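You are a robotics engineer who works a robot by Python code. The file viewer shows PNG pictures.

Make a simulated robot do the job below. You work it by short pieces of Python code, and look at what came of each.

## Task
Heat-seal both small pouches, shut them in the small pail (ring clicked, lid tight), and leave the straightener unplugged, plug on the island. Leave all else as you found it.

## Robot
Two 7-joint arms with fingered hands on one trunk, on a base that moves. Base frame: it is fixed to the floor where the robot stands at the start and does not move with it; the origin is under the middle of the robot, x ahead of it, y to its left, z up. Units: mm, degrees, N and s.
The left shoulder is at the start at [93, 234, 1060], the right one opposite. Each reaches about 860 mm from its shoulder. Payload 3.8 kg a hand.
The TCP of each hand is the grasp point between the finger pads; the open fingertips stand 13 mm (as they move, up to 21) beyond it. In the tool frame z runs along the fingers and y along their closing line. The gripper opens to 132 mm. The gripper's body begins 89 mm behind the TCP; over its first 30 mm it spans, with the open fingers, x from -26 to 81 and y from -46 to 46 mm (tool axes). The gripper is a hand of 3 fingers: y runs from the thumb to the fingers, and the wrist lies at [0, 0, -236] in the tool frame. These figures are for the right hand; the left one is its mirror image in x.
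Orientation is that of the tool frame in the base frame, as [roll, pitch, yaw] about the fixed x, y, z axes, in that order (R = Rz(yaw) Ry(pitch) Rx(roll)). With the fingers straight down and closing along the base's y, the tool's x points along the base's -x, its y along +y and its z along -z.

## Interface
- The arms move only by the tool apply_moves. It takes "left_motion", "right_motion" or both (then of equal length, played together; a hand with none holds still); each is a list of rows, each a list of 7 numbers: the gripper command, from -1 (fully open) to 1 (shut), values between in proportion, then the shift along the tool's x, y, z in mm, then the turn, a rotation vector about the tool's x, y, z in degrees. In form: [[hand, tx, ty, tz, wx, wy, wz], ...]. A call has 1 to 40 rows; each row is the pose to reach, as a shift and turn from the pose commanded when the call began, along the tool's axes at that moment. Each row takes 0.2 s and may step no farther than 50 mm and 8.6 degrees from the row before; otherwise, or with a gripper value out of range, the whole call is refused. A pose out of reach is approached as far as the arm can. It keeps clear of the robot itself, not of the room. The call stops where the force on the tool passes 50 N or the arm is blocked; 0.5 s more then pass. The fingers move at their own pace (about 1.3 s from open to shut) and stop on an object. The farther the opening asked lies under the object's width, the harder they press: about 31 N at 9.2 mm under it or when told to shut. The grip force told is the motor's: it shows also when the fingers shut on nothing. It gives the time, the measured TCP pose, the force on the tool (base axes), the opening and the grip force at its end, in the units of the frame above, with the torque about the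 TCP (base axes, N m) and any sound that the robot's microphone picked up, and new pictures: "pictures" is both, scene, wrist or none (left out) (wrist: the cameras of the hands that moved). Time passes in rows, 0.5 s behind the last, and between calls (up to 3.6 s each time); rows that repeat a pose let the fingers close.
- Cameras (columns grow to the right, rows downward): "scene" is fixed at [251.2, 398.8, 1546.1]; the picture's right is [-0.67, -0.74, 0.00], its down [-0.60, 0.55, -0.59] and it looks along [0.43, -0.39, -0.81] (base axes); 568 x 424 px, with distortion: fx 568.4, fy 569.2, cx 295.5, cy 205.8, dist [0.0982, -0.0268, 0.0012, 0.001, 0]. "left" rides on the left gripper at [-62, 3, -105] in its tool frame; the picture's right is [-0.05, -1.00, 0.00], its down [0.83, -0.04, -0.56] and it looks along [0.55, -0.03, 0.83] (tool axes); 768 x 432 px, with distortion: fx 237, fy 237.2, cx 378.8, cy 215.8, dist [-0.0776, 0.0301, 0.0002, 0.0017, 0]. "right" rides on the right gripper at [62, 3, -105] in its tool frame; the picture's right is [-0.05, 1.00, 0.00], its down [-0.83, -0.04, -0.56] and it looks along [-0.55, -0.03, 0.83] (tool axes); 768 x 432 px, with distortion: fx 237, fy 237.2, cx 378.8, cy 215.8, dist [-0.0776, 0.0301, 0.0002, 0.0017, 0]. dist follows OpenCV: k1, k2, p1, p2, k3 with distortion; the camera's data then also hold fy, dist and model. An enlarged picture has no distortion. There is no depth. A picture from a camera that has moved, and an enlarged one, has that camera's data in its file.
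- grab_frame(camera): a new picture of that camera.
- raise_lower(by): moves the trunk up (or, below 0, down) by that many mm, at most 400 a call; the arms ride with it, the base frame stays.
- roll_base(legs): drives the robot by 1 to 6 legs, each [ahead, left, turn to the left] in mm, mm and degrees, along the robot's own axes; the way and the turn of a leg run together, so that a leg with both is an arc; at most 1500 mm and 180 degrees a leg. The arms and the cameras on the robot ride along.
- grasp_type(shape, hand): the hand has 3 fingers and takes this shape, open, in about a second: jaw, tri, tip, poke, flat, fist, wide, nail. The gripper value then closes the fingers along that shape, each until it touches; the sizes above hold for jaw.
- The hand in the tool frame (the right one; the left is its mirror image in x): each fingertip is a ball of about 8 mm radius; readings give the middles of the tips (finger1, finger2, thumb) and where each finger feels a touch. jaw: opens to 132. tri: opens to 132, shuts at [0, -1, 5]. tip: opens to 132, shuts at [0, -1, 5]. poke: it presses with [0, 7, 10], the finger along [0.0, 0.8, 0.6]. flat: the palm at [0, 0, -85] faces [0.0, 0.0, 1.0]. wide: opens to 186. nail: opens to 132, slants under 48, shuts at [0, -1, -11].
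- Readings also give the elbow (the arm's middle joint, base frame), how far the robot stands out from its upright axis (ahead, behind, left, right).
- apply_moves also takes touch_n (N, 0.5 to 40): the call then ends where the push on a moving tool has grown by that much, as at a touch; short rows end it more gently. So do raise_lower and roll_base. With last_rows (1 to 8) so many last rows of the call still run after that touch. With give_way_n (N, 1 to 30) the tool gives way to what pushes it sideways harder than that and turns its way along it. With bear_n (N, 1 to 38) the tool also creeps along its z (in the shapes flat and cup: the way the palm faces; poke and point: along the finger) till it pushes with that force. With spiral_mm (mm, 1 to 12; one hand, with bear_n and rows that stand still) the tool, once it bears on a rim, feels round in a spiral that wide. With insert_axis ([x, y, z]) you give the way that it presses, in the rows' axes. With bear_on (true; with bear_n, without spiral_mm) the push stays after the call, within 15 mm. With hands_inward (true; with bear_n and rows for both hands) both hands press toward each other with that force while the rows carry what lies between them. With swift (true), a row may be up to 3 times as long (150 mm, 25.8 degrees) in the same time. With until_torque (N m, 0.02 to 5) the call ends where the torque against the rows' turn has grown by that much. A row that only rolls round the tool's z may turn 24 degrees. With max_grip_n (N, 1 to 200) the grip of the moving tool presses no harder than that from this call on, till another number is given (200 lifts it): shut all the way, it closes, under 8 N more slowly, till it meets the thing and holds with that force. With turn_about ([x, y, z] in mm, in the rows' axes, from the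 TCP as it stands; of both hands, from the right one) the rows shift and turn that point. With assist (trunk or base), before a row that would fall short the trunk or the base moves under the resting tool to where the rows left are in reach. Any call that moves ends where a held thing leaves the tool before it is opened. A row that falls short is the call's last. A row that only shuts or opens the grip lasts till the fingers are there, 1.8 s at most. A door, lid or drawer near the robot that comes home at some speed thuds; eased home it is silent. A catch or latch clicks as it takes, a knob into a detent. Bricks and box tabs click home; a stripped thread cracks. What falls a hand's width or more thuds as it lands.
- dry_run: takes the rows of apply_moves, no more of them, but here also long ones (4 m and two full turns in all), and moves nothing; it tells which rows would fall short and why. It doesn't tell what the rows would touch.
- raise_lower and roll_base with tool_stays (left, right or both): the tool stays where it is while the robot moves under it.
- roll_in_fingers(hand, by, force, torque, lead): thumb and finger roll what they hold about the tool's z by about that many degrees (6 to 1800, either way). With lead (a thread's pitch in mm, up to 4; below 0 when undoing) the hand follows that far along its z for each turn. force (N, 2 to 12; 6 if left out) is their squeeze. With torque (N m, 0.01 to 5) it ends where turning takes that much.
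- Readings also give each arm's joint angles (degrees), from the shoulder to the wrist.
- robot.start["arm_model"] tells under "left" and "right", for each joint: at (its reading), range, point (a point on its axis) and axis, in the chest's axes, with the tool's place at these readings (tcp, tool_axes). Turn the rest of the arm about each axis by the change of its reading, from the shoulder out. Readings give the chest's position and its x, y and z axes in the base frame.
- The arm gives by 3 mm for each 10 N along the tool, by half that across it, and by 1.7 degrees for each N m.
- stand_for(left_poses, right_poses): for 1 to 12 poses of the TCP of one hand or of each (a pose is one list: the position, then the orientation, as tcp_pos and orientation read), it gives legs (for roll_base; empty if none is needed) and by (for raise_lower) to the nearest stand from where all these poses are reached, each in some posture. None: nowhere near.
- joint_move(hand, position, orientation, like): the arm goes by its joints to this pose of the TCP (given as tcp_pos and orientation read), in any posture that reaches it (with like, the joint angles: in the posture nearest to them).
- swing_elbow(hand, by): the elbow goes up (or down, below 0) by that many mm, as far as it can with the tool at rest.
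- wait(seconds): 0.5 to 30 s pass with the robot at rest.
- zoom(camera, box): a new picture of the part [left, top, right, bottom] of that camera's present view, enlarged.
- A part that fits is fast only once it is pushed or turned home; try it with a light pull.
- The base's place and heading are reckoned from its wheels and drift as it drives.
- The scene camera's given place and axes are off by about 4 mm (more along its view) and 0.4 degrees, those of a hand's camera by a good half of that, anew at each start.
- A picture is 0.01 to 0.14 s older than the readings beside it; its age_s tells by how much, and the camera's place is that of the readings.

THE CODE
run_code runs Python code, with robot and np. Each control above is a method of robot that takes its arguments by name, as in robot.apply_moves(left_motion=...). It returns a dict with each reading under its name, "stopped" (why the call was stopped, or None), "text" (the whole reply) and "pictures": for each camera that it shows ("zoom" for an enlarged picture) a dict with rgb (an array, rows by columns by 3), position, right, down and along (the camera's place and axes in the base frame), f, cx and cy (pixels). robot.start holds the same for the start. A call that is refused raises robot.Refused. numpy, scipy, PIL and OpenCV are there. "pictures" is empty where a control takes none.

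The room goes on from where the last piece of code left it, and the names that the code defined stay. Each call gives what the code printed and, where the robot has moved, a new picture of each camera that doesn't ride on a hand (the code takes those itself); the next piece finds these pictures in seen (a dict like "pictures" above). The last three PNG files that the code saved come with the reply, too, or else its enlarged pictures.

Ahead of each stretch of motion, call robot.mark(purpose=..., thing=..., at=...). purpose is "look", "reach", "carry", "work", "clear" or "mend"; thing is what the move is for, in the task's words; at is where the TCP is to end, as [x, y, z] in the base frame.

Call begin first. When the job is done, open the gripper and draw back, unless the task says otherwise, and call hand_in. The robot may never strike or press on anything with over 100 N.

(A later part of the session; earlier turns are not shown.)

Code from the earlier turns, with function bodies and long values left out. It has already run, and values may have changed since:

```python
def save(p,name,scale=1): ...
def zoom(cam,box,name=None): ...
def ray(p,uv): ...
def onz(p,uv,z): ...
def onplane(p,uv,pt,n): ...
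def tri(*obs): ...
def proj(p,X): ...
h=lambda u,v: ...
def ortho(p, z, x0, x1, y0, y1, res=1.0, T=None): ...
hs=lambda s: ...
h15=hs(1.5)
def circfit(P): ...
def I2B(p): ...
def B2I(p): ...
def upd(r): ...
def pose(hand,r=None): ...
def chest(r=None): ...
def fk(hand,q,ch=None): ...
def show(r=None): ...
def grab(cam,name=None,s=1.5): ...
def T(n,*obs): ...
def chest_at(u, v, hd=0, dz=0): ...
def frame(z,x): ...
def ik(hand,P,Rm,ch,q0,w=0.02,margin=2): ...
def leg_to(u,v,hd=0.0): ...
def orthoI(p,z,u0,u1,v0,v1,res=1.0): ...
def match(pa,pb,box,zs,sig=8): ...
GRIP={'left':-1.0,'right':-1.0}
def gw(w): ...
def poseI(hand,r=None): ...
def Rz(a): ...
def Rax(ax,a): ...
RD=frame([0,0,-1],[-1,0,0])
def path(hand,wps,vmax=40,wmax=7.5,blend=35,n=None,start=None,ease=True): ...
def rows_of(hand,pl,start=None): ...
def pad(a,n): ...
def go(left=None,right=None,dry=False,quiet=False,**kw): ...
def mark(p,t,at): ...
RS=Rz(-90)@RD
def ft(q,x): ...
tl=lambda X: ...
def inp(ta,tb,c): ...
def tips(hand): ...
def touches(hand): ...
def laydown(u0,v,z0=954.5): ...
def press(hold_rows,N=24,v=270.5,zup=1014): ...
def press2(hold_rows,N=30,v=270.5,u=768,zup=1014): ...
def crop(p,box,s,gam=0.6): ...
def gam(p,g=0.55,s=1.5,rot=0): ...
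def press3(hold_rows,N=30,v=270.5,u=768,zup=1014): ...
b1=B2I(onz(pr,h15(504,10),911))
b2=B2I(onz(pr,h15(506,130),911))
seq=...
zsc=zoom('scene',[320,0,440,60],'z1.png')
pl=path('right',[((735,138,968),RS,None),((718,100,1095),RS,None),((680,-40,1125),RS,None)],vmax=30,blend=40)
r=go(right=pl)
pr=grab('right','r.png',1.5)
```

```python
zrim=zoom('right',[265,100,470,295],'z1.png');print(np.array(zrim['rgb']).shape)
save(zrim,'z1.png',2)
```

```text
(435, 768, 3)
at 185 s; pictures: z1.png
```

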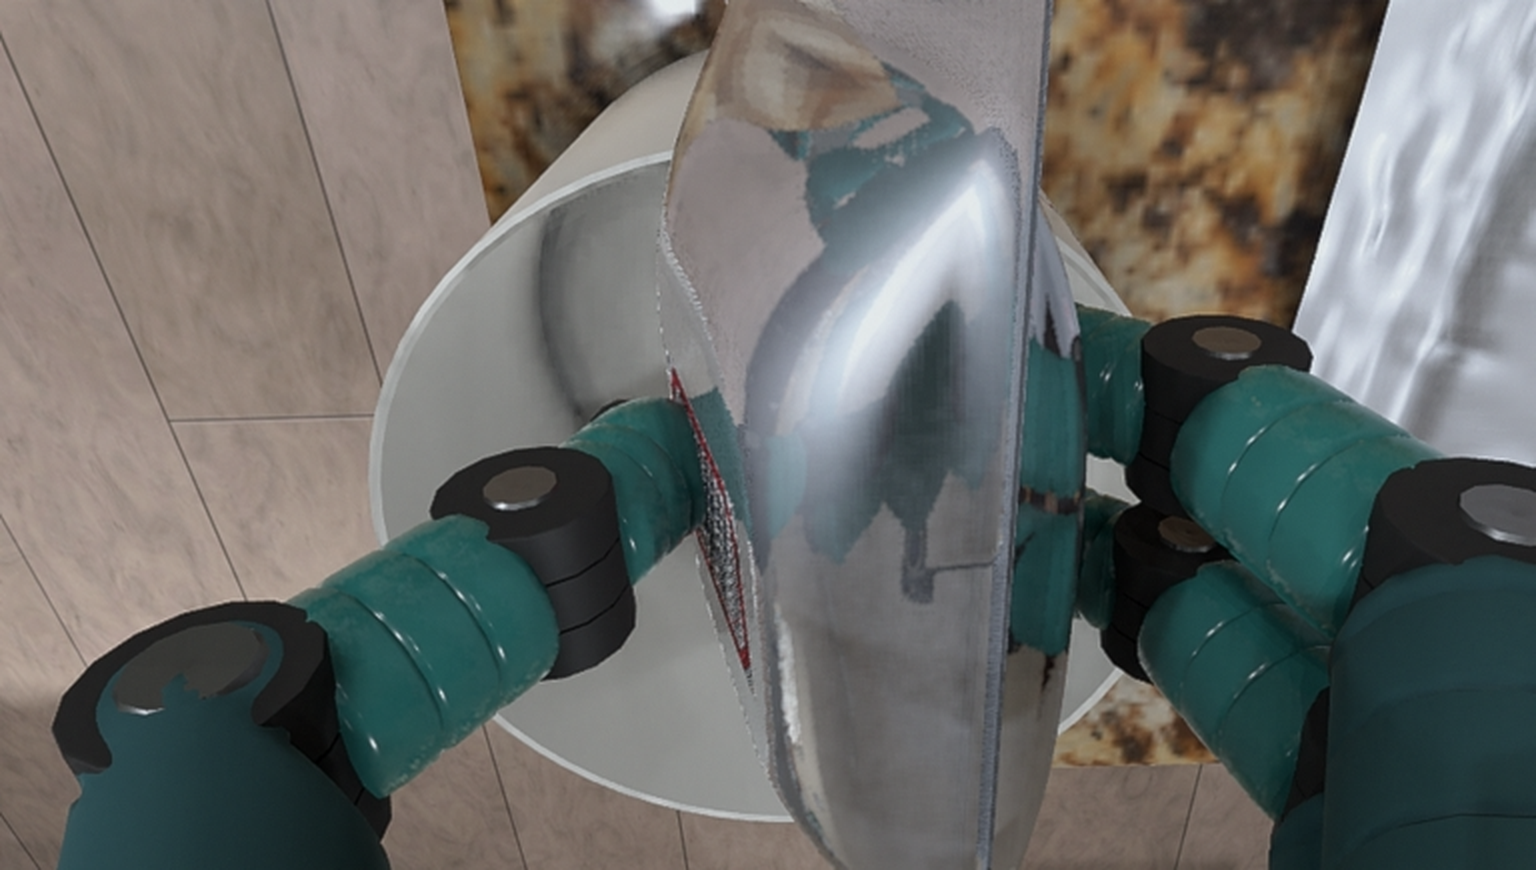

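```python
pts=[(670,157),(600,175),(540,205),(480,250),(430,305),(395,365),(377,440),(376,500),(385,545),(495,718),(560,760),(640,795),(720,815),(790,819),(1062,728),(1118,678),(1125,310),(1090,268),(1062,238)]
for zz in (1040,1046,1052):
    c,rr,e=circfit([B2I(onz(zrim,h(*uv),zz)) for uv in pts]);print(zz,c,rr,np.abs(e).max())
foot=[(705,52),(670,64),(635,85),(605,112)]
inner=[(560,205),(541,240),(535,290),(543,340),(562,390),(580,420)]
print([B2I(onz(zrim,h(*uv),911)) for uv in foot]);print([B2I(onz(zrim,h(*uv),913)) for uv in inner])
print('edge',B2I(onz(zrim,h(445,5),909.7)),B2I(onz(zrim,h(490,220),909.7)),'right edge',B2I(onz(zrim,h(1100,767),909.7)))
P,Rm=poseI('right');print(P)
for dz in (40,43,46): print(dz,B2I(onz(pr,h15(620,497),P[2]+dz))-P,B2I(onz(pr,h15(655,3),P[2]+dz))-P)
print(B2I(onz(pr,h15(527,5),P[2]-45))-P,B2I(onz(pr,h15(535,135),P[2]-45))-P)
```

```text
1040 [ 666.  -112.3] 90.08990349565859 0.7529749179998504
1046 [ 666.5 -108. ] 87.2374527253487 0.7291340235212402
1052 [ 667.  -103.7] 84.38500195504382 0.7052931290492097
[array([645.5, -27. , 911. ]), array([635. , -29.7, 911. ]), array([624.1, -34.8, 911. ]), array([614.1, -41.8, 911. ])]
[array([596. , -67.7, 913. ]), array([587.9, -78.3, 913. ]), array([582.6, -94.4, 913. ]), array([ 581.7, -111.8,  913. ]), array([ 584.4, -130.4,  913. ]), array([ 588.5, -142.2,  913. ])]
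edge [573.7 -11.3 909.7] [572.2 -72.2 909.7] right edge [ 787.2 -329.1  909.7]
[ 680.7  -39.2 1123.7]
40 [ 13.3 -52.6  40. ] [14.8 72.9 40. ]
43 [ 12.8 -47.4  43. ] [14.2 72.5 43. ]
46 [ 12.3 -42.1  46. ] [13.7 72.  46. ]
[-10.9  88.3 -45. ] [-12.   49.2 -45. ]
at 185 s; pictures: none, as the robot has not moved
```

```python
P,Rm=poseI('right')
def tool_pt(p,uv,x):
    Q=B2I(onplane(p,uv,I2B(P+Rm[:,0]*x),I2B(Rm[:,0])));return np.round(Rm.T@(Q-P),1)
for nm,uv,x in [('f dip',(707,264),21),('f pip',(800,322),22),('f pip out',(847,335),22),('f prox out',(893,560),22),('f prox in',(735,540),22),('t dip',(463,313),10),('t pip',(355,374),11),('t pip out',(314,392),11),('t prox out',(285,610),11),('t nail',(500,283),4)]:
    print(nm,tool_pt(pr,h15(*uv),x))
```

```text
f dip [ 21.   37.3 -17. ]
f pip [ 22.   46.  -47.9]
f pip out [ 22.   52.4 -52.8]
f prox out [ 22.   32.4 -90.5]
f prox in [ 22.   17.4 -88.1]
t dip [ 10.  -31.5 -19.4]
t pip [ 11.  -50.3 -46. ]
t pip out [ 11.  -57.  -51.6]
t prox out [ 11.  -36.6 -90.6]
t nail [  4.  -26.5  10.6]
at 185 s; pictures: none, as the robot has not moved
```

```python
mark('carry','first small pouch, into the small pail',[655,-132,958])
pl=path('right',[((656,-132,1122),RS,None),((655,-132,1060),RS,None),((655,-132,970),RS,None)],vmax=28,blend=25)
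r=go(right=pl,quiet=True);print(r['stopped'],poseI('right')[0],r['right_width'],B2I(r['right_contact_force']))
pr=grab('right','r.png',1.5)
if r['stopped'] is None and abs(B2I(r['right_contact_force'])[2]+1.6)<2:
    r=go(right=[(np.array([655,-132,z_]),RS,GRIP['right']) for z_ in (966,962,959,956,953)],touch_n=1.5,quiet=True);print(r['stopped'],poseI('right')[0],r['right_width'],B2I(r['right_contact_force']))
```

```text
None [ 654.1 -133.3  970.2] 34.1 [ 0.2  0.4 -2.7]
stopped in row 5 (right hand): the force on the tool changed by as much as was asked; the commanded pose now lies on the row's line, as far along as the tool got [ 654.8 -131.3  959.8] 34.1 [-0.3  0.7 -1.6]
at 189 s; pictures: scene, r.png
```

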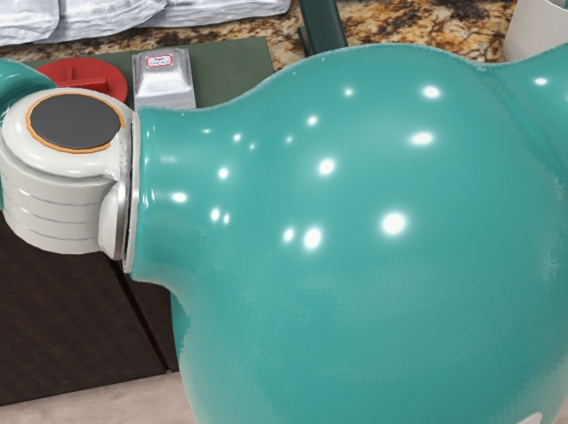

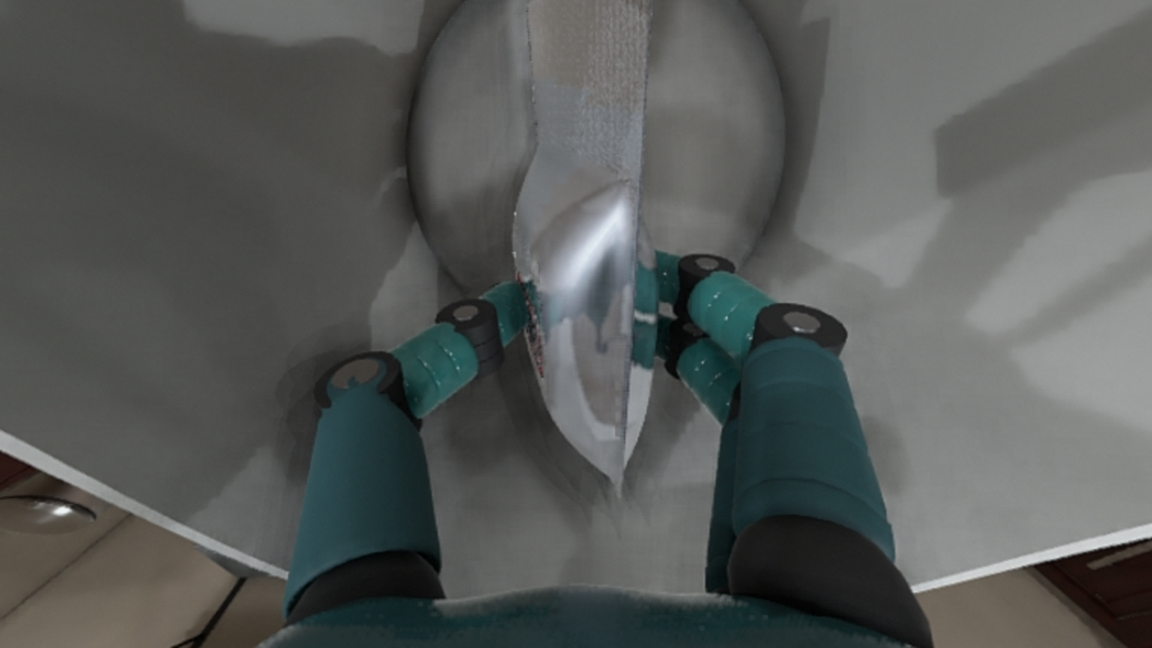

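```python
mark('clear','first small pouch',[664,-130,1085])
seq=[(657,-131.5,958.5,40),(661,-131,958.5,47),(665,-130,959,53),(666,-130,968,54),(666,-130,988,54),(665,-129,1012,54),(665,-127,1040,54),(665,-123,1066,54),(666,-115,1085,54)]
r=go(right=[(np.array(s[:3],float),RS,gw(s[3])) for s in seq],quiet=True);print(r['stopped'],poseI('right')[0],r['right_width'],B2I(r['right_contact_force']),[(k,r[k]) for k in r if 'sound' in k])
pr=grab('right','r.png',1.5);RP2=pr
pl=path('right',[((700,150,1090),Rz(30)@RS,gw(70)),((728,480,1060),Rz(85)@RS,gw(88)),((730,536,1000),RD,gw(88))],vmax=42,blend=60)
go(right=pl+[(np.array([730,536,951.]),RD,gw(88))],dry=True)
```

```text
None [ 666.2 -115.5 1084.3] 54.2 [-0.7  0.2 -0.2] []
19 rows; DRY: every row is in reach
right fingertips at the last pose, as now bent (base frame): [[911.0, 118.0, 948.0], [931.0, 106.0, 948.0], [884.0, 51.0, 949.0]]
at 192 s; pictures: scene, r.png
```

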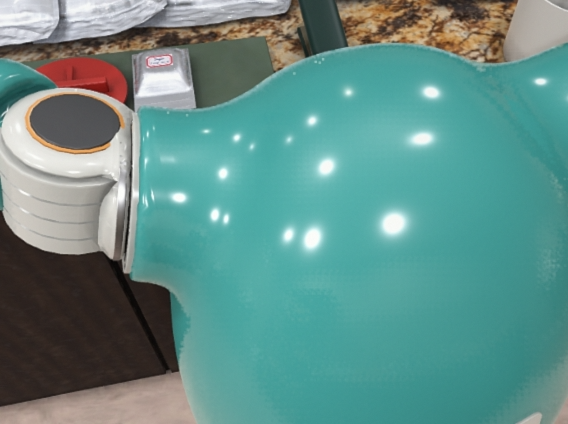

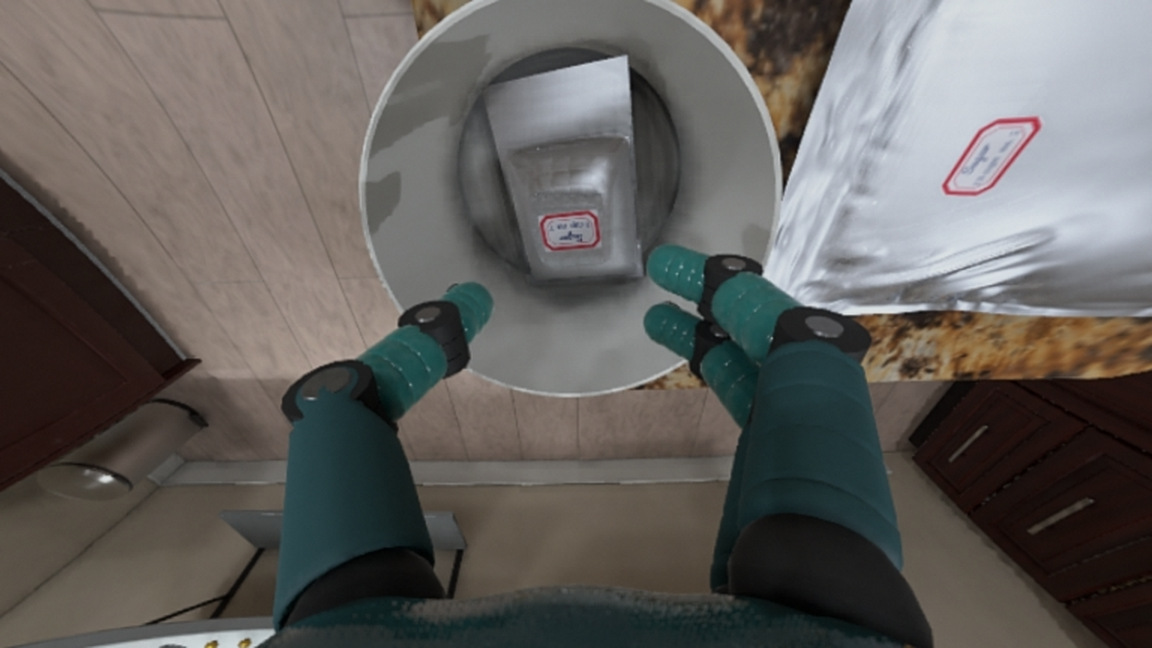

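```python
zin=zoom('right',[300,20,460,200],'z1.png')
zrim2=zoom('right',[230,0,530,275])
mark('reach','second small pouch',[730,536,951])
r=go(right=pl)
pr=grab('right','r.png',1.5);RQ1=pr
zq6=zoom('left',[400,100,600,230],'z2.png')
```

```text
t 196.2 stopped: None
left I [ 780.9  703.4 1169.6] x [-1.0, -0.0, -0.01] y [-0.0, 1.0, -0.0] z [0.01, -0.0, -1.0] F [-1.3  0.3  0.3] T [-0.05, 0.02, 0.0] w 132.2 g 0.0 q [93.0, 70.8, -51.9, 76.5, -84.2, 115.5, -60.4] elb [ 534.   810.7 1272.9]
right I [ 731.4  536.2 1001.6] x [-1.0, -0.0, 0.01] y [-0.0, 1.0, 0.0] z [-0.01, -0.0, -1.0] F [ 0.4 -0.  -0.2] T [-0.03, 0.01, 0.01] w 86.1 g 0.2 q [106.8, -3.0, -68.1, 44.1, 90.2, -93.8, -21.6] elb [ 595.6  268.9 1218.6]
base [289. 348.] -0.3 trunk [-481.0, 1.0]
   right joints allow a turn about the tool's z of : [190.0, -150.0]
at 196 s; pictures: scene, z1.png, r.png, z2.png
```

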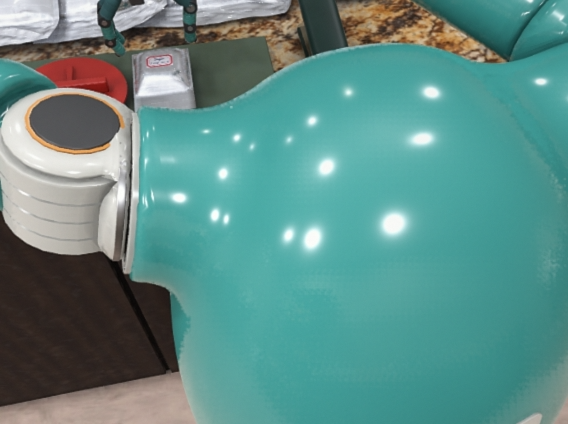

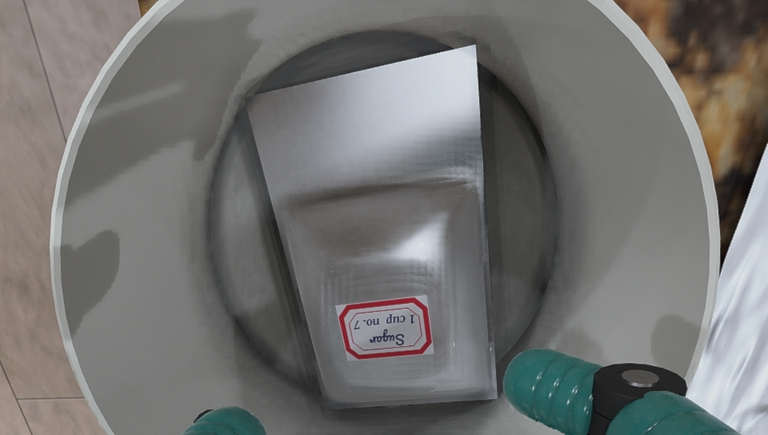

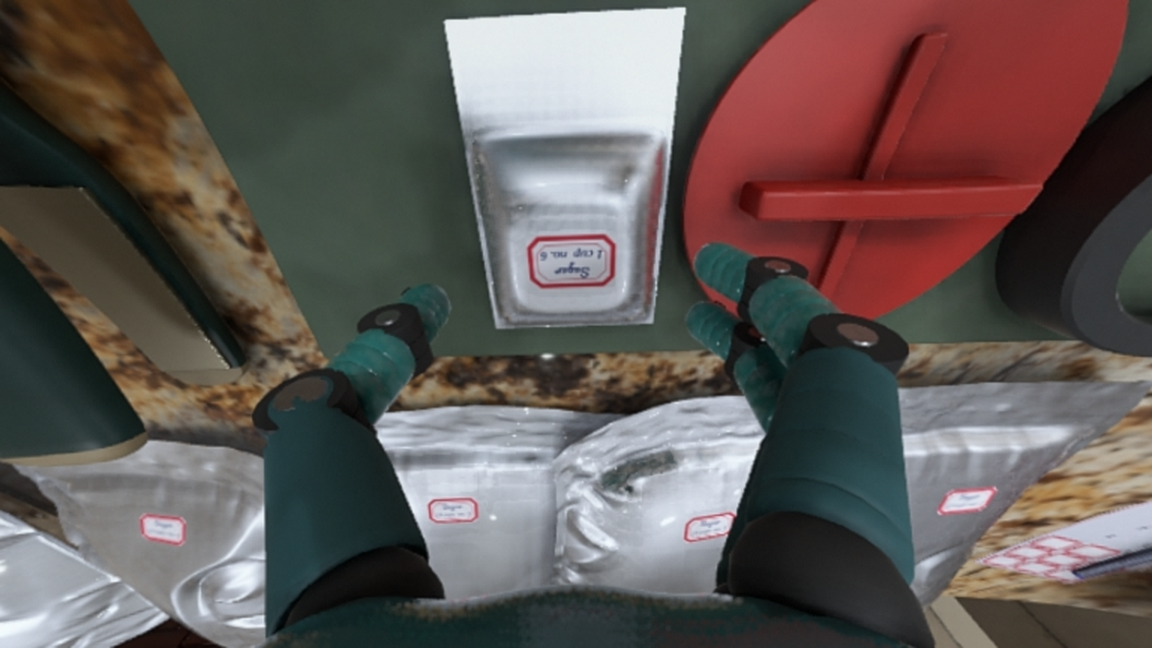

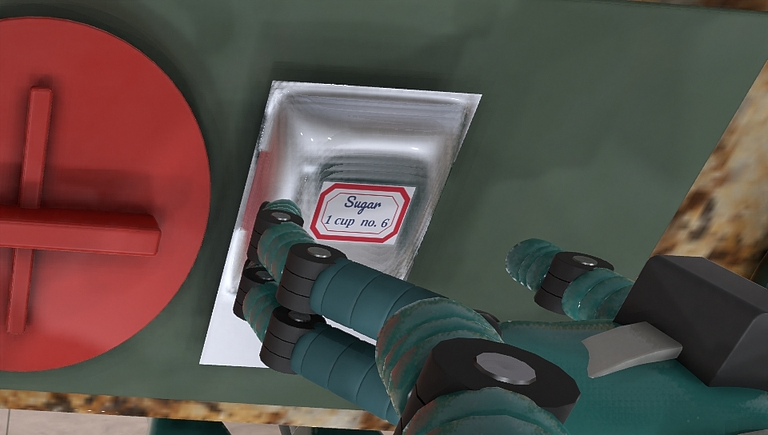

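```python
cs=[B2I(onz(pr,h15(*uv),937.5)) for uv in [(444,20),(686,7),(653,324),(496,329)]];print(np.round(cs,1),np.mean(cs,0))
za_=zoom('right',[285,0,470,100],'z1.png')
zb_=zoom('right',[640,320,768,410],'z2.png')
zlid=zoom('right',[440,0,768,240],'z3.png')
```

```text
[[641.6 492.4 937.5]
 [642.8 582.7 937.5]
 [783.1 580.5 937.5]
 [782.  490.3 937.5]] [712.4 536.5 937.5]
at 196 s; pictures: z1.png, z2.png, z3.png
```

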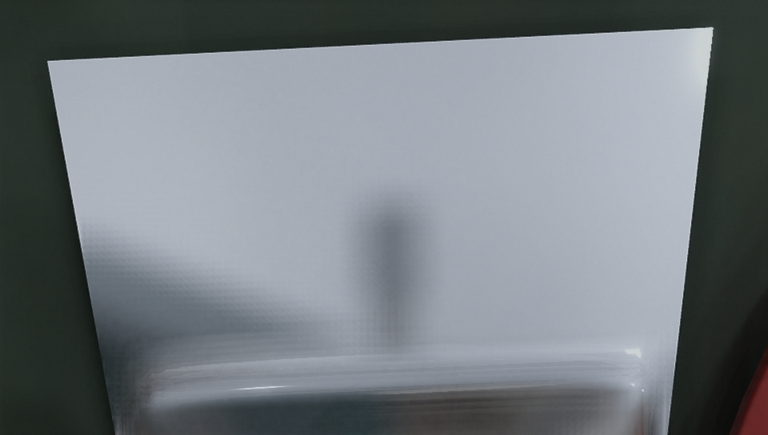

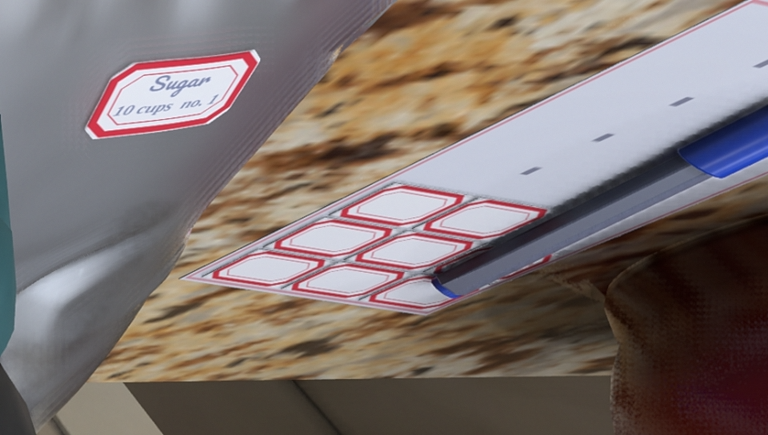

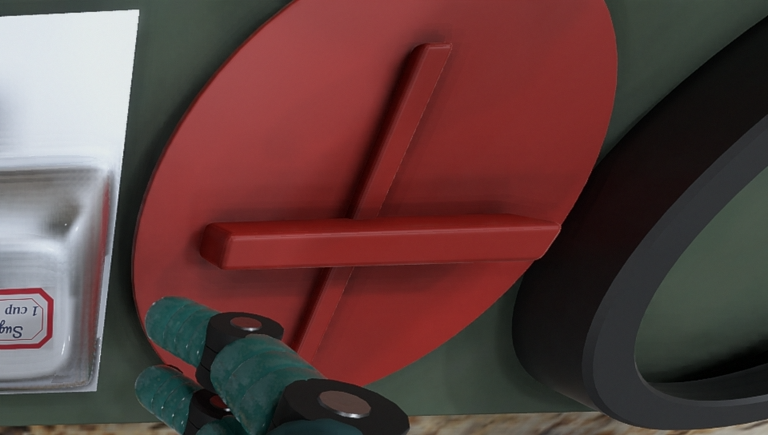

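```python
mark('reach','second small pouch',[732,510,940])
Pg=np.array([732,536.,951.5])
pl=path('right',[(Pg+[0,0,0.5],RD,gw(86))],vmax=14)
pl+=[(Pg,RD,gw(74)),(Pg,RD,gw(66))]+[(Pg+[0,-d,0],RD,gw(66)) for d in (2,8,16,23,26)]
r=go(right=pl,max_grip_n=5,quiet=True);print(r['stopped'],poseI('right')[0],r['right_width'],r['right_finger_force'],B2I(r['right_contact_force']),touches('right'))
pr=grab('right','r.png',1.5)
zq6=zoom('left',[400,100,600,230],'z2.png')
```

```text
None [732.1 512.2 951.8] 71.9 5.1 [0.1 1.9 2.6] [[720.5, 551.0, 943.7], [742.5, 550.4, 941.7], [731.5, 474.3, 944.4]]
at 200 s; pictures: scene, r.png, z2.png
```

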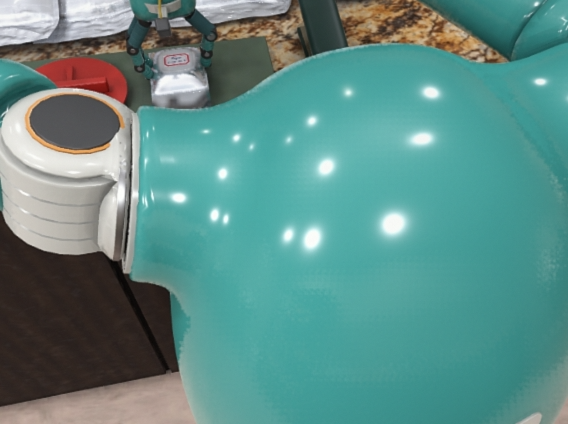

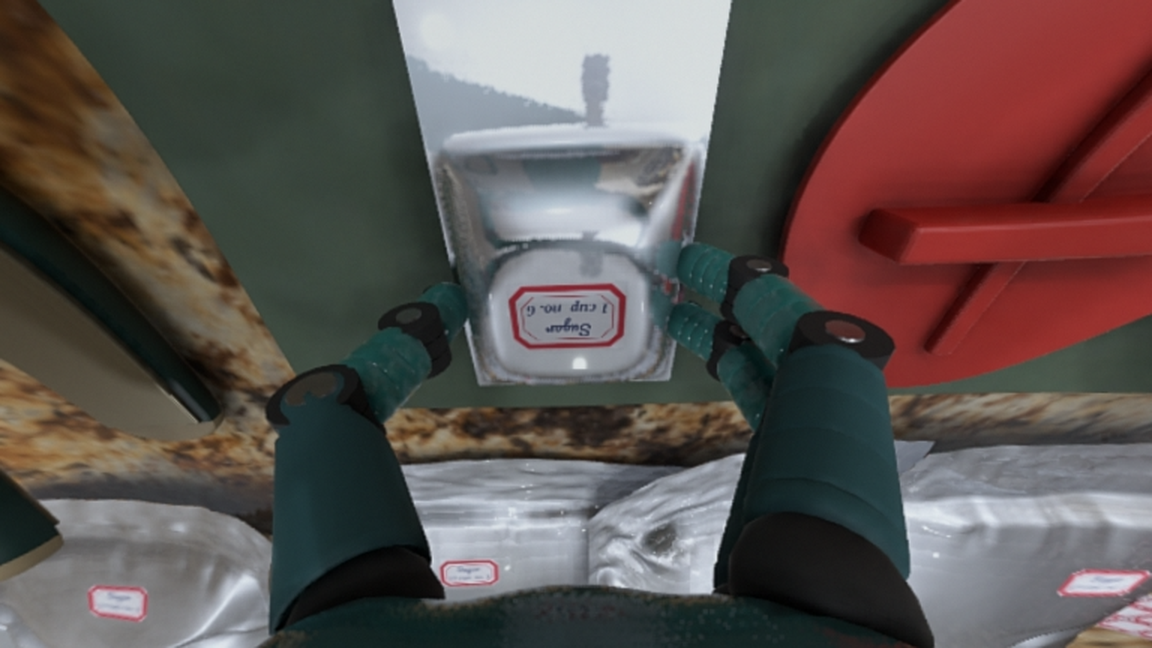

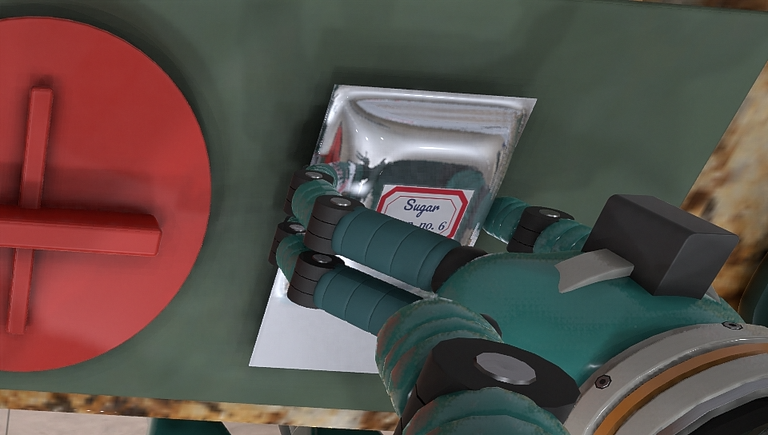

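```python
print([np.round(B2I(onz(pr,h15(*uv),937.5)),1) for uv in [(477,385),(671,380),(393,5),(732,5)]])
u6,v6=732.,512.
rows=[((u6,v6,951.5),RD,gw(90)),((u6,v6,949.5),RD,gw(98)),((u6,v6,944.5),RD,gw(98)),((u6,v6,940),RD,gw(96))]
rows=[(np.array(p,float),R_,g) for p,R_,g in rows]
rows+=[(np.array([u6,v6,940.]),RD,gw(w)) for w in (86,76,66,60)]
r=go(right=rows,max_grip_n=18,quiet=True);print(r['stopped'],poseI('right')[0],r['right_width'],r['right_finger_force'],B2I(r['right_contact_force']),touches('right'))
pr=grab('right','r.png',1.5)
zq6=zoom('left',[400,100,600,230],'z2.png')
```

```text
[array([780.5, 466.1, 937.5]), array([782.1, 554.9, 937.5]), array([646.7, 469.3, 937.5]), array([651.4, 557.2, 937.5])]
None [732.6 510.  940.2] 61.9 0.1 [-0.1  0.5 -0.4] [[722.2, 553.8, 961.7], [744.6, 556.3, 968.6], None]
at 204 s; pictures: scene, r.png, z2.png
```

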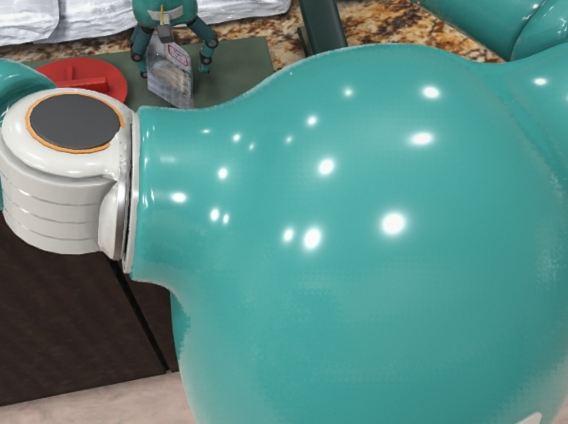

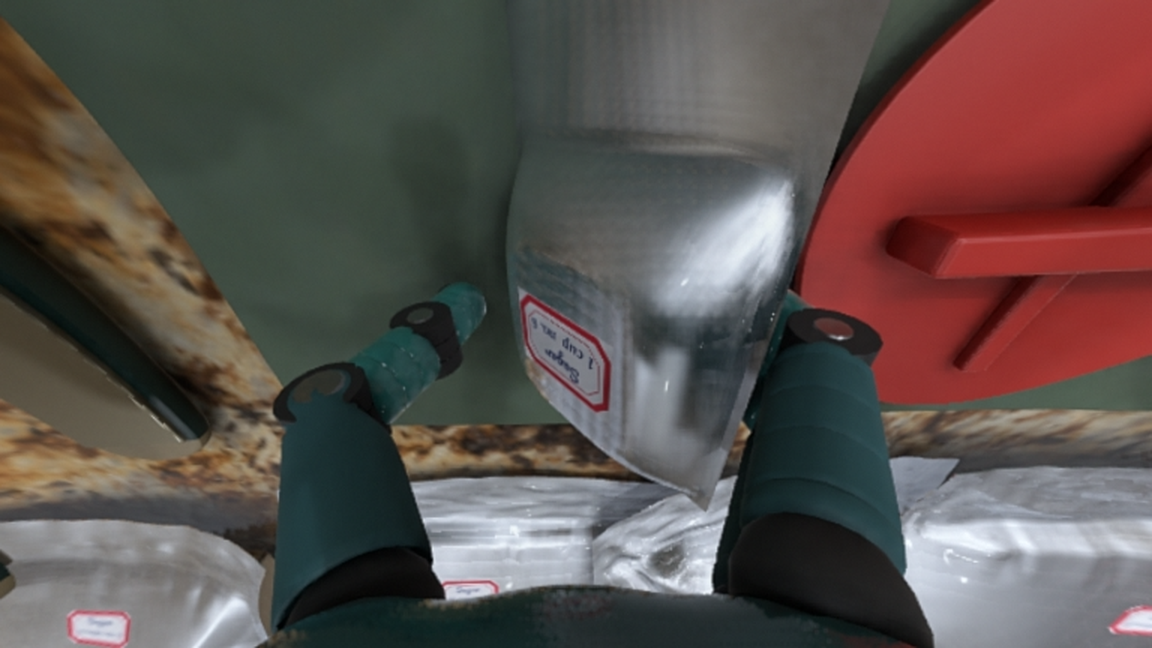

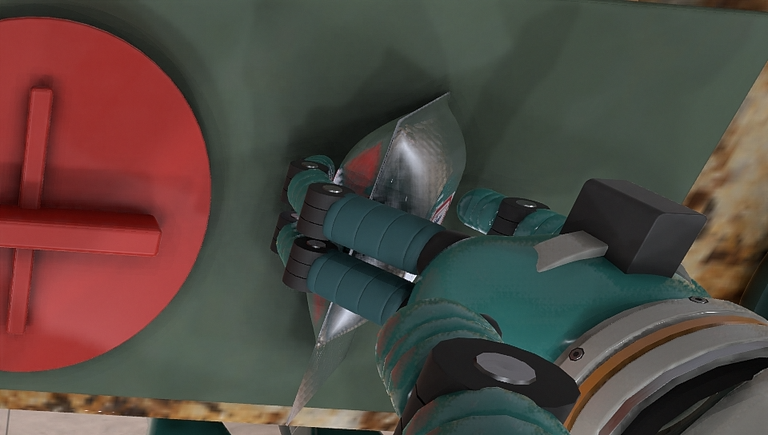

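```python
bt=T('backtop',(pr,h15(706,510)),(zq6,(398,120)))
print('backbottom',B2I(onz(zq6,(447,93),919.5)),'flap top',B2I(onz(zq6,(290,422),bt[2])),'bottom edge',B2I(onz(pr,h15(509,10),919.5)),B2I(onz(pr,h15(520,130),919.5)))
```

```text
backtop [779.9 548.7 987.4] [1.4 1.4]
backbottom [778.4 492.1 919.5] flap top [643.1 549.1 987.4] bottom edge [649.7 498.2 919.5] [679.5 497.7 919.5]
at 204 s; pictures: none, as the robot has not moved
```

```python
mark('reach','second small pouch',[731,496,963])
seq=[(732,508,942,64),(731.5,504,947,64),(731,500,954,64),(731,497,961,61),(731,496,963,54),(731,496,963,43),(731,496,963,32),(731,496,963,24),(731,496,963,24)]
r=go(right=[(np.array(s[:3],float),RD,gw(s[3])) for s in seq],max_grip_n=20,quiet=True);print(r['stopped'],poseI('right')[0],r['right_width'],r['right_finger_force'],B2I(r['right_contact_force']),touches('right'))
pr=grab('right','r.png',1.5)
zq6=zoom('left',[400,100,600,230],'z2.png')
```

```text
None [730.1 494.4 961.9] 32.0 19.7 [-0.8 -0.  -0.7] [[718.0, 511.2, 958.2], [741.1, 511.4, 958.4], [729.8, 478.0, 958.5]]
at 207 s; pictures: scene, r.png, z2.png
```

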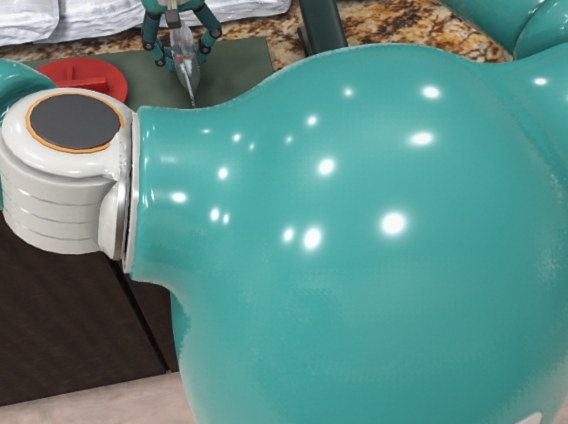

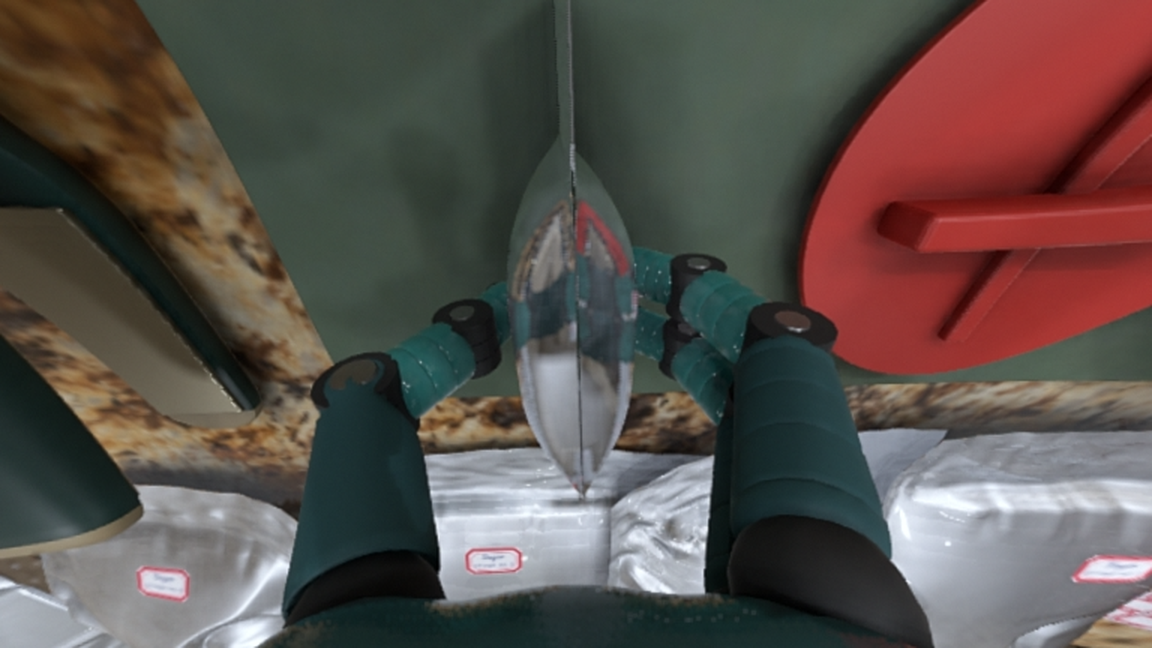

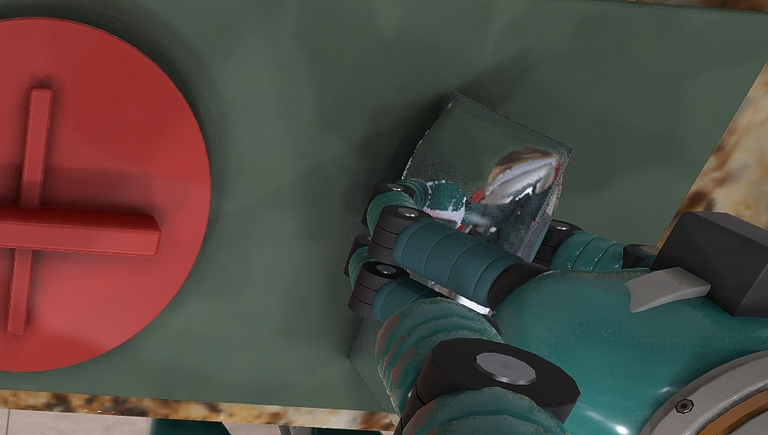

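```python
YW=12.;RY=Rz(YW)@RS;wv=np.array([np.cos(np.radians(YW)),np.sin(np.radians(YW)),0]);av=np.array([-wv[1],wv[0],0])
S6=np.array([711,127,953.6])
mark('carry','second small pouch, beside the straightener',S6)
pl=path('right',[((730,494,1010),RD,None),((728,450,1082),Rz(-8)@RD,None),((714,190,1085),Rz(-70)@RD,None),((711,127,1050),RY,None),(S6+[0,0,8],RY,None)],vmax=36,blend=45)
pl+=[(S6+[0,0,3],RY,GRIP['right']),(S6+[0,0,0.5],RY,GRIP['right'])]
r=go(right=pl)
pr=grab('right','r.png',1.5)
zl=zoom('left',[640,90,768,220],'z2.png')
```

```text
t 211.4 stopped: None
left I [ 781.   703.5 1169.4] x [-1.0, -0.0, -0.01] y [-0.0, 1.0, -0.0] z [0.01, -0.0, -1.0] F [-0.5  0.3  0.5] T [-0.01, 0.01, 0.0] w 132.2 g 0.0 q [93.3, 70.9, -51.8, 76.7, -84.1, 115.6, -60.3] elb [ 534.   810.7 1272.9]
right I [713.  128.  954.5] x [-0.21, 0.98, -0.0] y [0.98, 0.21, -0.0] z [0.0, -0.0, -1.0] F [ 0.6 -0.1 -2.2] T [0.04, -0.01, -0.03] w 32.2 g 20.1 q [79.2, 67.0, -66.6, 111.5, 91.0, -88.3, 49.5] elb [ 545.  -119.4 1201.9]
base [289. 348.] -0.3 trunk [-481.0, 1.0]
   right_touch : [[11.3, 17.1, 3.9], [-12.7, 16.8, 4.0], [0.6, -16.0, 2.6]]
   right joints allow a turn about the tool's z of : [120.0, -220.0]
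at 211 s; pictures: scene, r.png, z2.png
```

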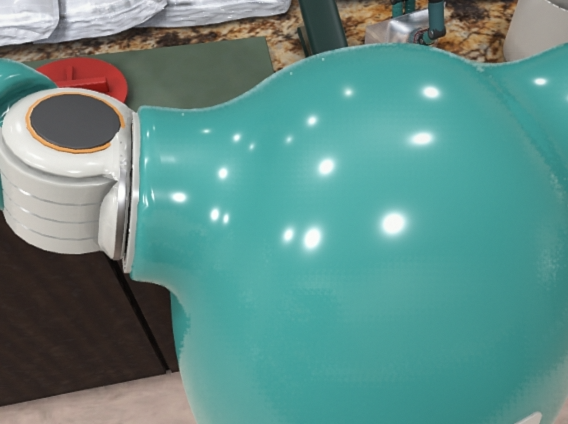

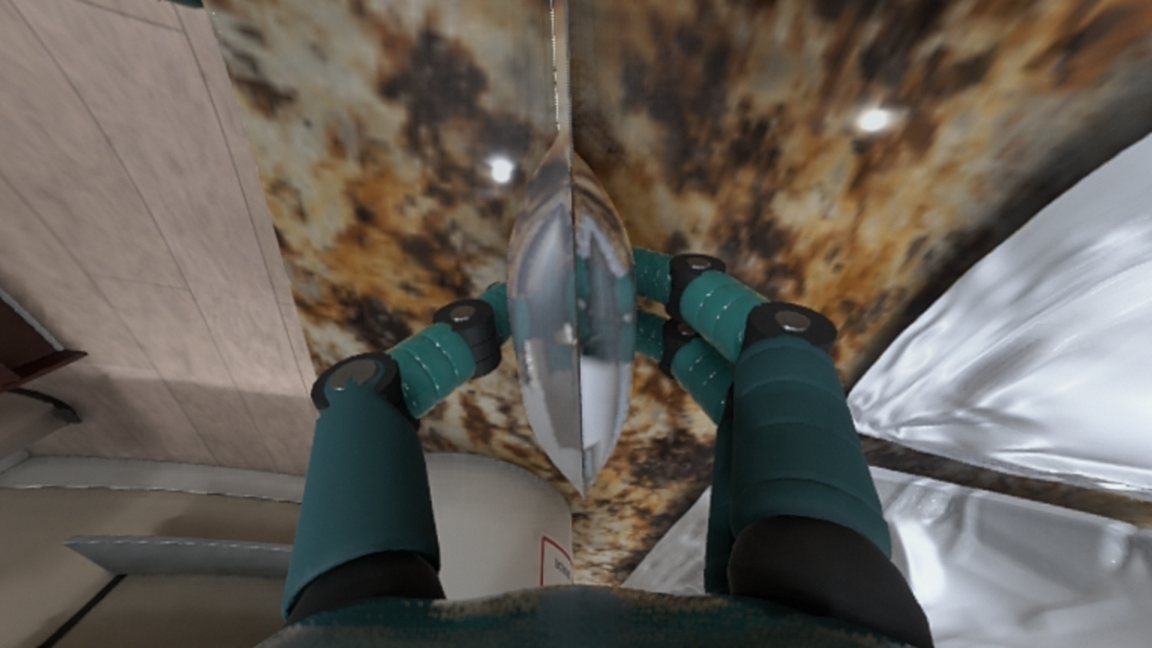

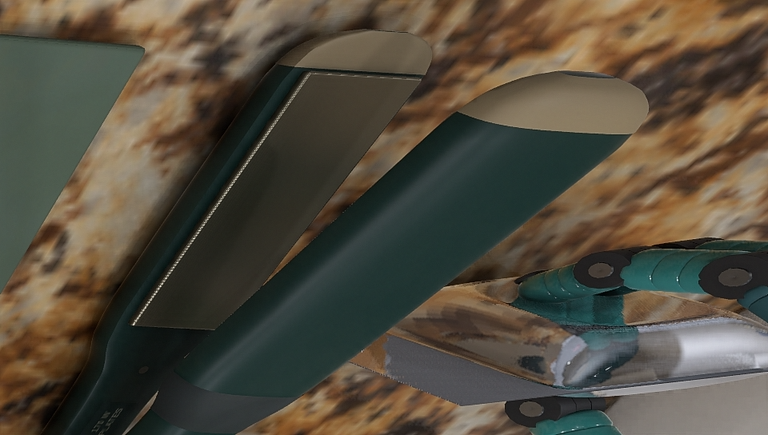

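```python
print([np.round(B2I(onz(zl,uv,929.2)),1) for uv in [(305,73),(421,76),(133,325)]])
mark('carry','second small pouch, lay it flat',S6+48.5*wv+[0,0,-10])
seq=[(2,0,44),(6,-1.5,54),(11,-4.5,63),(17,-7,70),(24,-9,77),(31,-10,84),(38,-10.5,90),(44,-11,95),(48.5,-11,98),(48.5,-11,98)]
rows=[(S6+[0,0,-0.3],RY,GRIP['right'])]+[(S6+a*wv+[0,0,b+0.5],RY,gw(w)) for a,b,w in seq]
r=go(right=rows,quiet=True);print(r['stopped'],poseI('right')[0],r['right_width'],r['right_finger_force'],B2I(r['right_contact_force']),touches('right'))
pr=grab('right','r.png',1.5)
zl=zoom('left',[640,90,768,220],'z2.png')
```

```text
[array([811.8, 294. , 929.2]), array([813.2, 244.3, 929.2]), array([695.1, 292.5, 929.2])]
None [757.7 137.5 944.6] 98.1 0.1 [ 0.1 -0.1 -0.5] []
at 214 s; pictures: scene, r.png, z2.png
```

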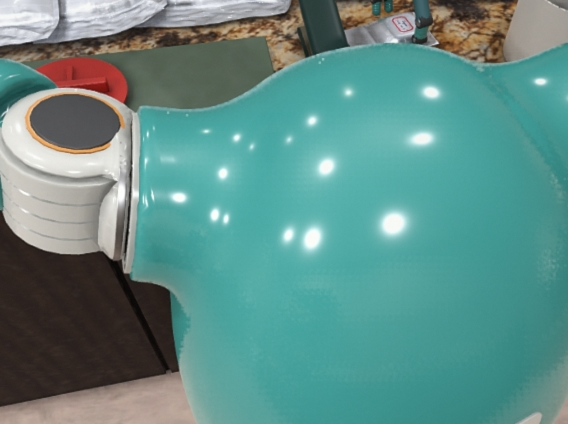

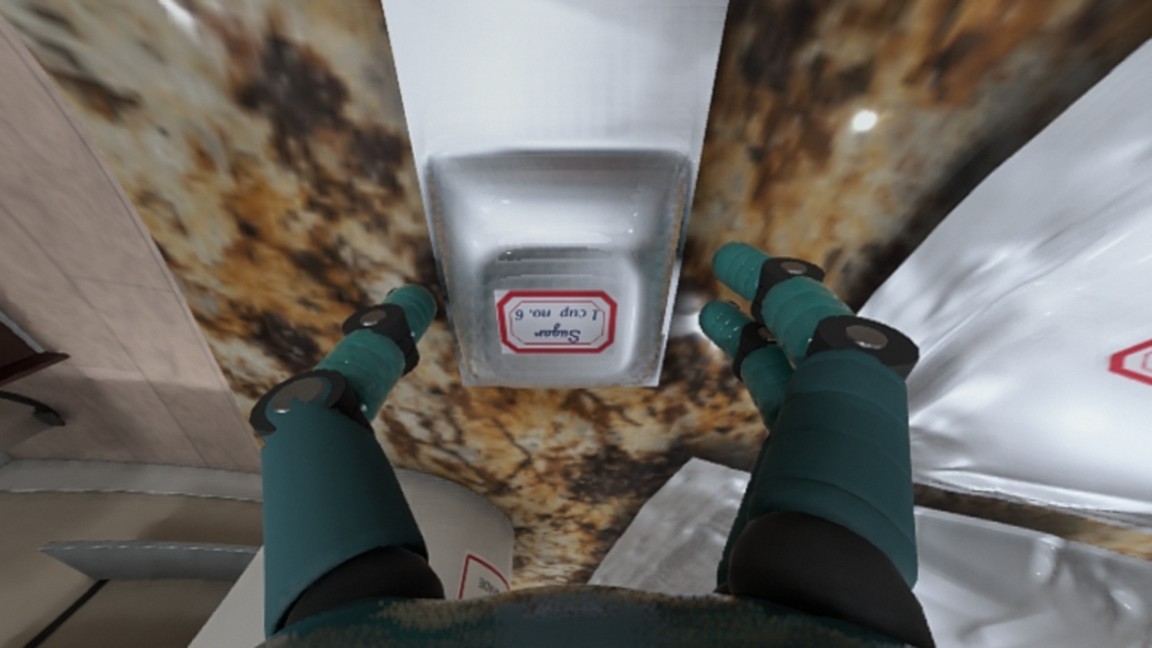

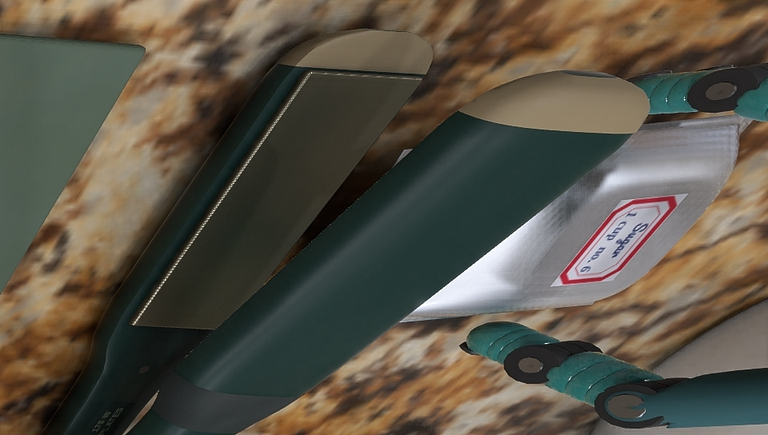

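```python
q=[B2I(onz(pr,h15(*uv),929)) for uv in [(463,386),(658,386),(383,5),(728,5)]];print(np.round(q,1))
bm=(q[0]+q[1])/2;ax=(q[2]+q[3])/2-bm;ax/=np.linalg.norm(ax);print(bm,np.degrees(np.arctan2(-ax[0],ax[1])))
print('far corner',B2I(onz(zl,(403,149),929)),bm+140*ax+45*np.array([ax[1],-ax[0],0]),'near',bm+140*ax-45*np.array([ax[1],-ax[0],0]))
C6=bm+53*ax;print(C6)
```

```text
[[717.5  76.8 929. ]
 [807.5  91.8 929. ]
 [696.  211.6 929. ]
 [785.7 225.8 929. ]]
[762.5  84.3 929. ] 9.117993624473373
far corner [784.1 227.1 929. ] [784.7 229.7 929. ] near [695.8 215.4 929. ]
[754.1 136.6 929. ]
at 214 s; pictures: none, as the robot has not moved
```

```python
mark('carry','second small pouch, flap between the plates',[753.6,196,943])
R9_=Rz(9.1)@RS;C=np.array([754.3,136.8,0])
rows=[(C+[2,0.3,941],Rz(11)@RS,gw(100)),(C+[0,0,934],R9_,gw(100)),(C+[0,0,928],R9_,gw(100)),(C+[0,0,925.5],R9_,gw(98)),(C+[0,0,925.5],R9_,gw(88)),(C+[0,0,925.5],R9_,gw(80)),(C+[0,0,925.5],R9_,gw(78))]
r=go(right=rows,max_grip_n=8,quiet=True);print(r['stopped'],poseI('right')[0],r['right_width'],r['right_finger_force'],B2I(r['right_contact_force']),touches('right'))
pr=grab('right','r.png',1.5)
zl=zoom('left',[640,90,768,220],'z2.png')
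```

```text
None [753.8 136.8 924.9] 71.7 2.3 [ 1.1 -0.3 -0.1] [[797.1, 155.2, 934.3], [797.2, 131.3, 931.6], [715.2, 131.2, 926.8]]
at 217 s; pictures: scene, r.png, z2.png
```

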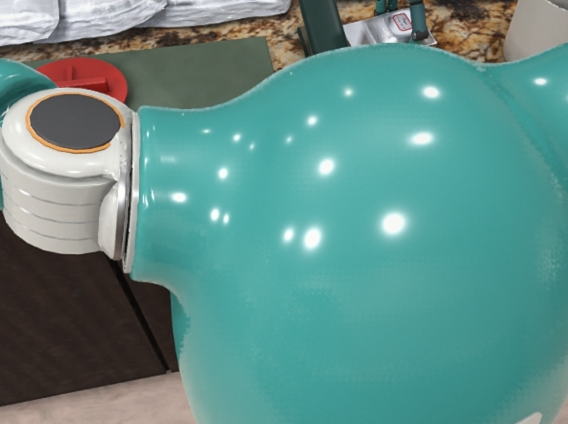

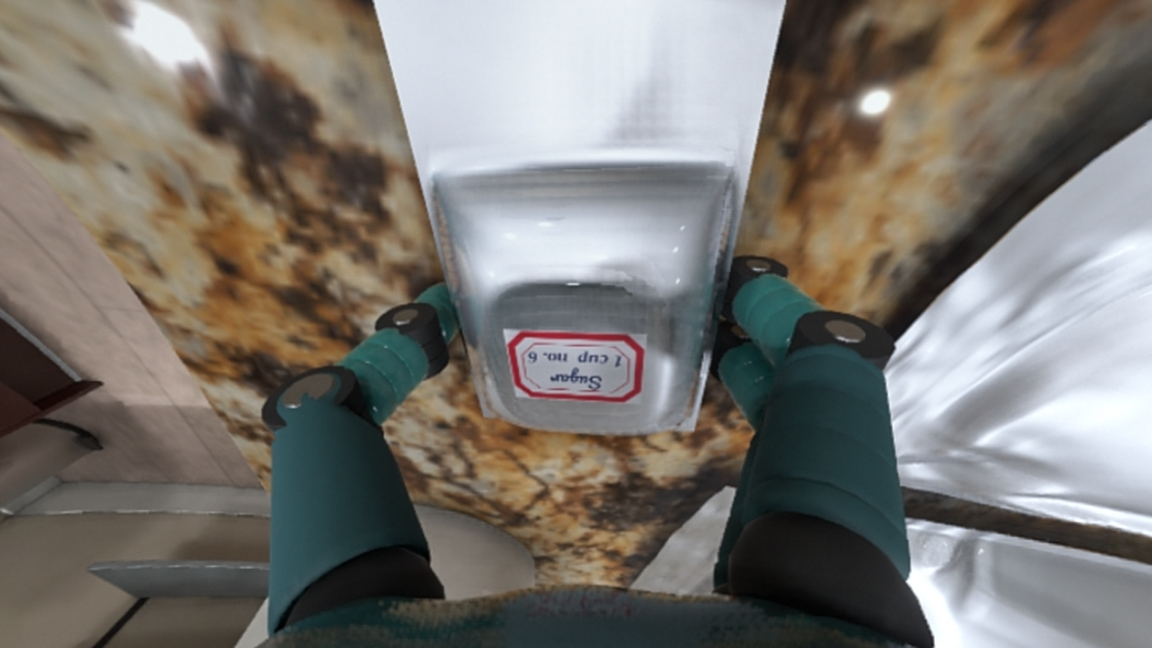

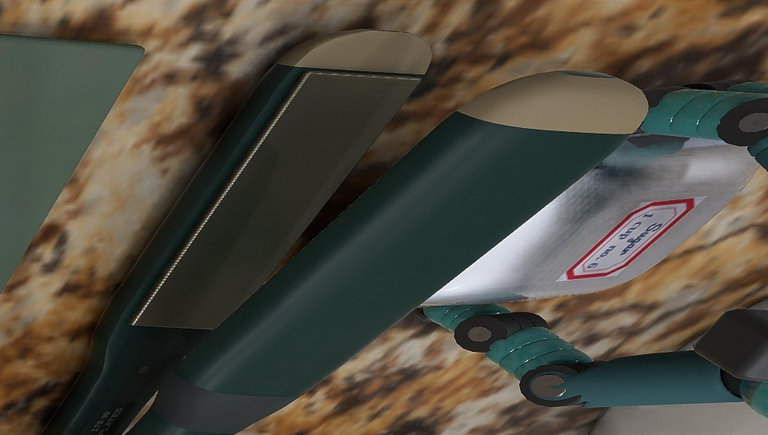

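```python
rows=[(np.array([754.3,136.8+d,925.5]),Rz(y)@RS,gw(78)) for d,y in [(2,9.7),(7,11),(13,12),(18,12.5),(22,12.5),(24,12.5)]]
r=go(right=rows,quiet=True);print(r['stopped'],poseI('right')[0],r['right_width'],r['right_finger_force'],B2I(r['right_contact_force']),B2I(r['right_torque']),touches('right'))
pr=grab('right','r.png',1.5)
zl=zoom('left',[640,90,768,220],'z2.png')
```

```text
None [754.4 159.8 925.6] 74.6 0.4 [ 0.3 -0.4 -0.1] [-0.  0.  0.] [[797.2, 180.3, 935.6], [801.2, 158.3, 935.0], [715.3, 150.7, 927.6]]
at 218 s; pictures: scene, r.png, z2.png
```

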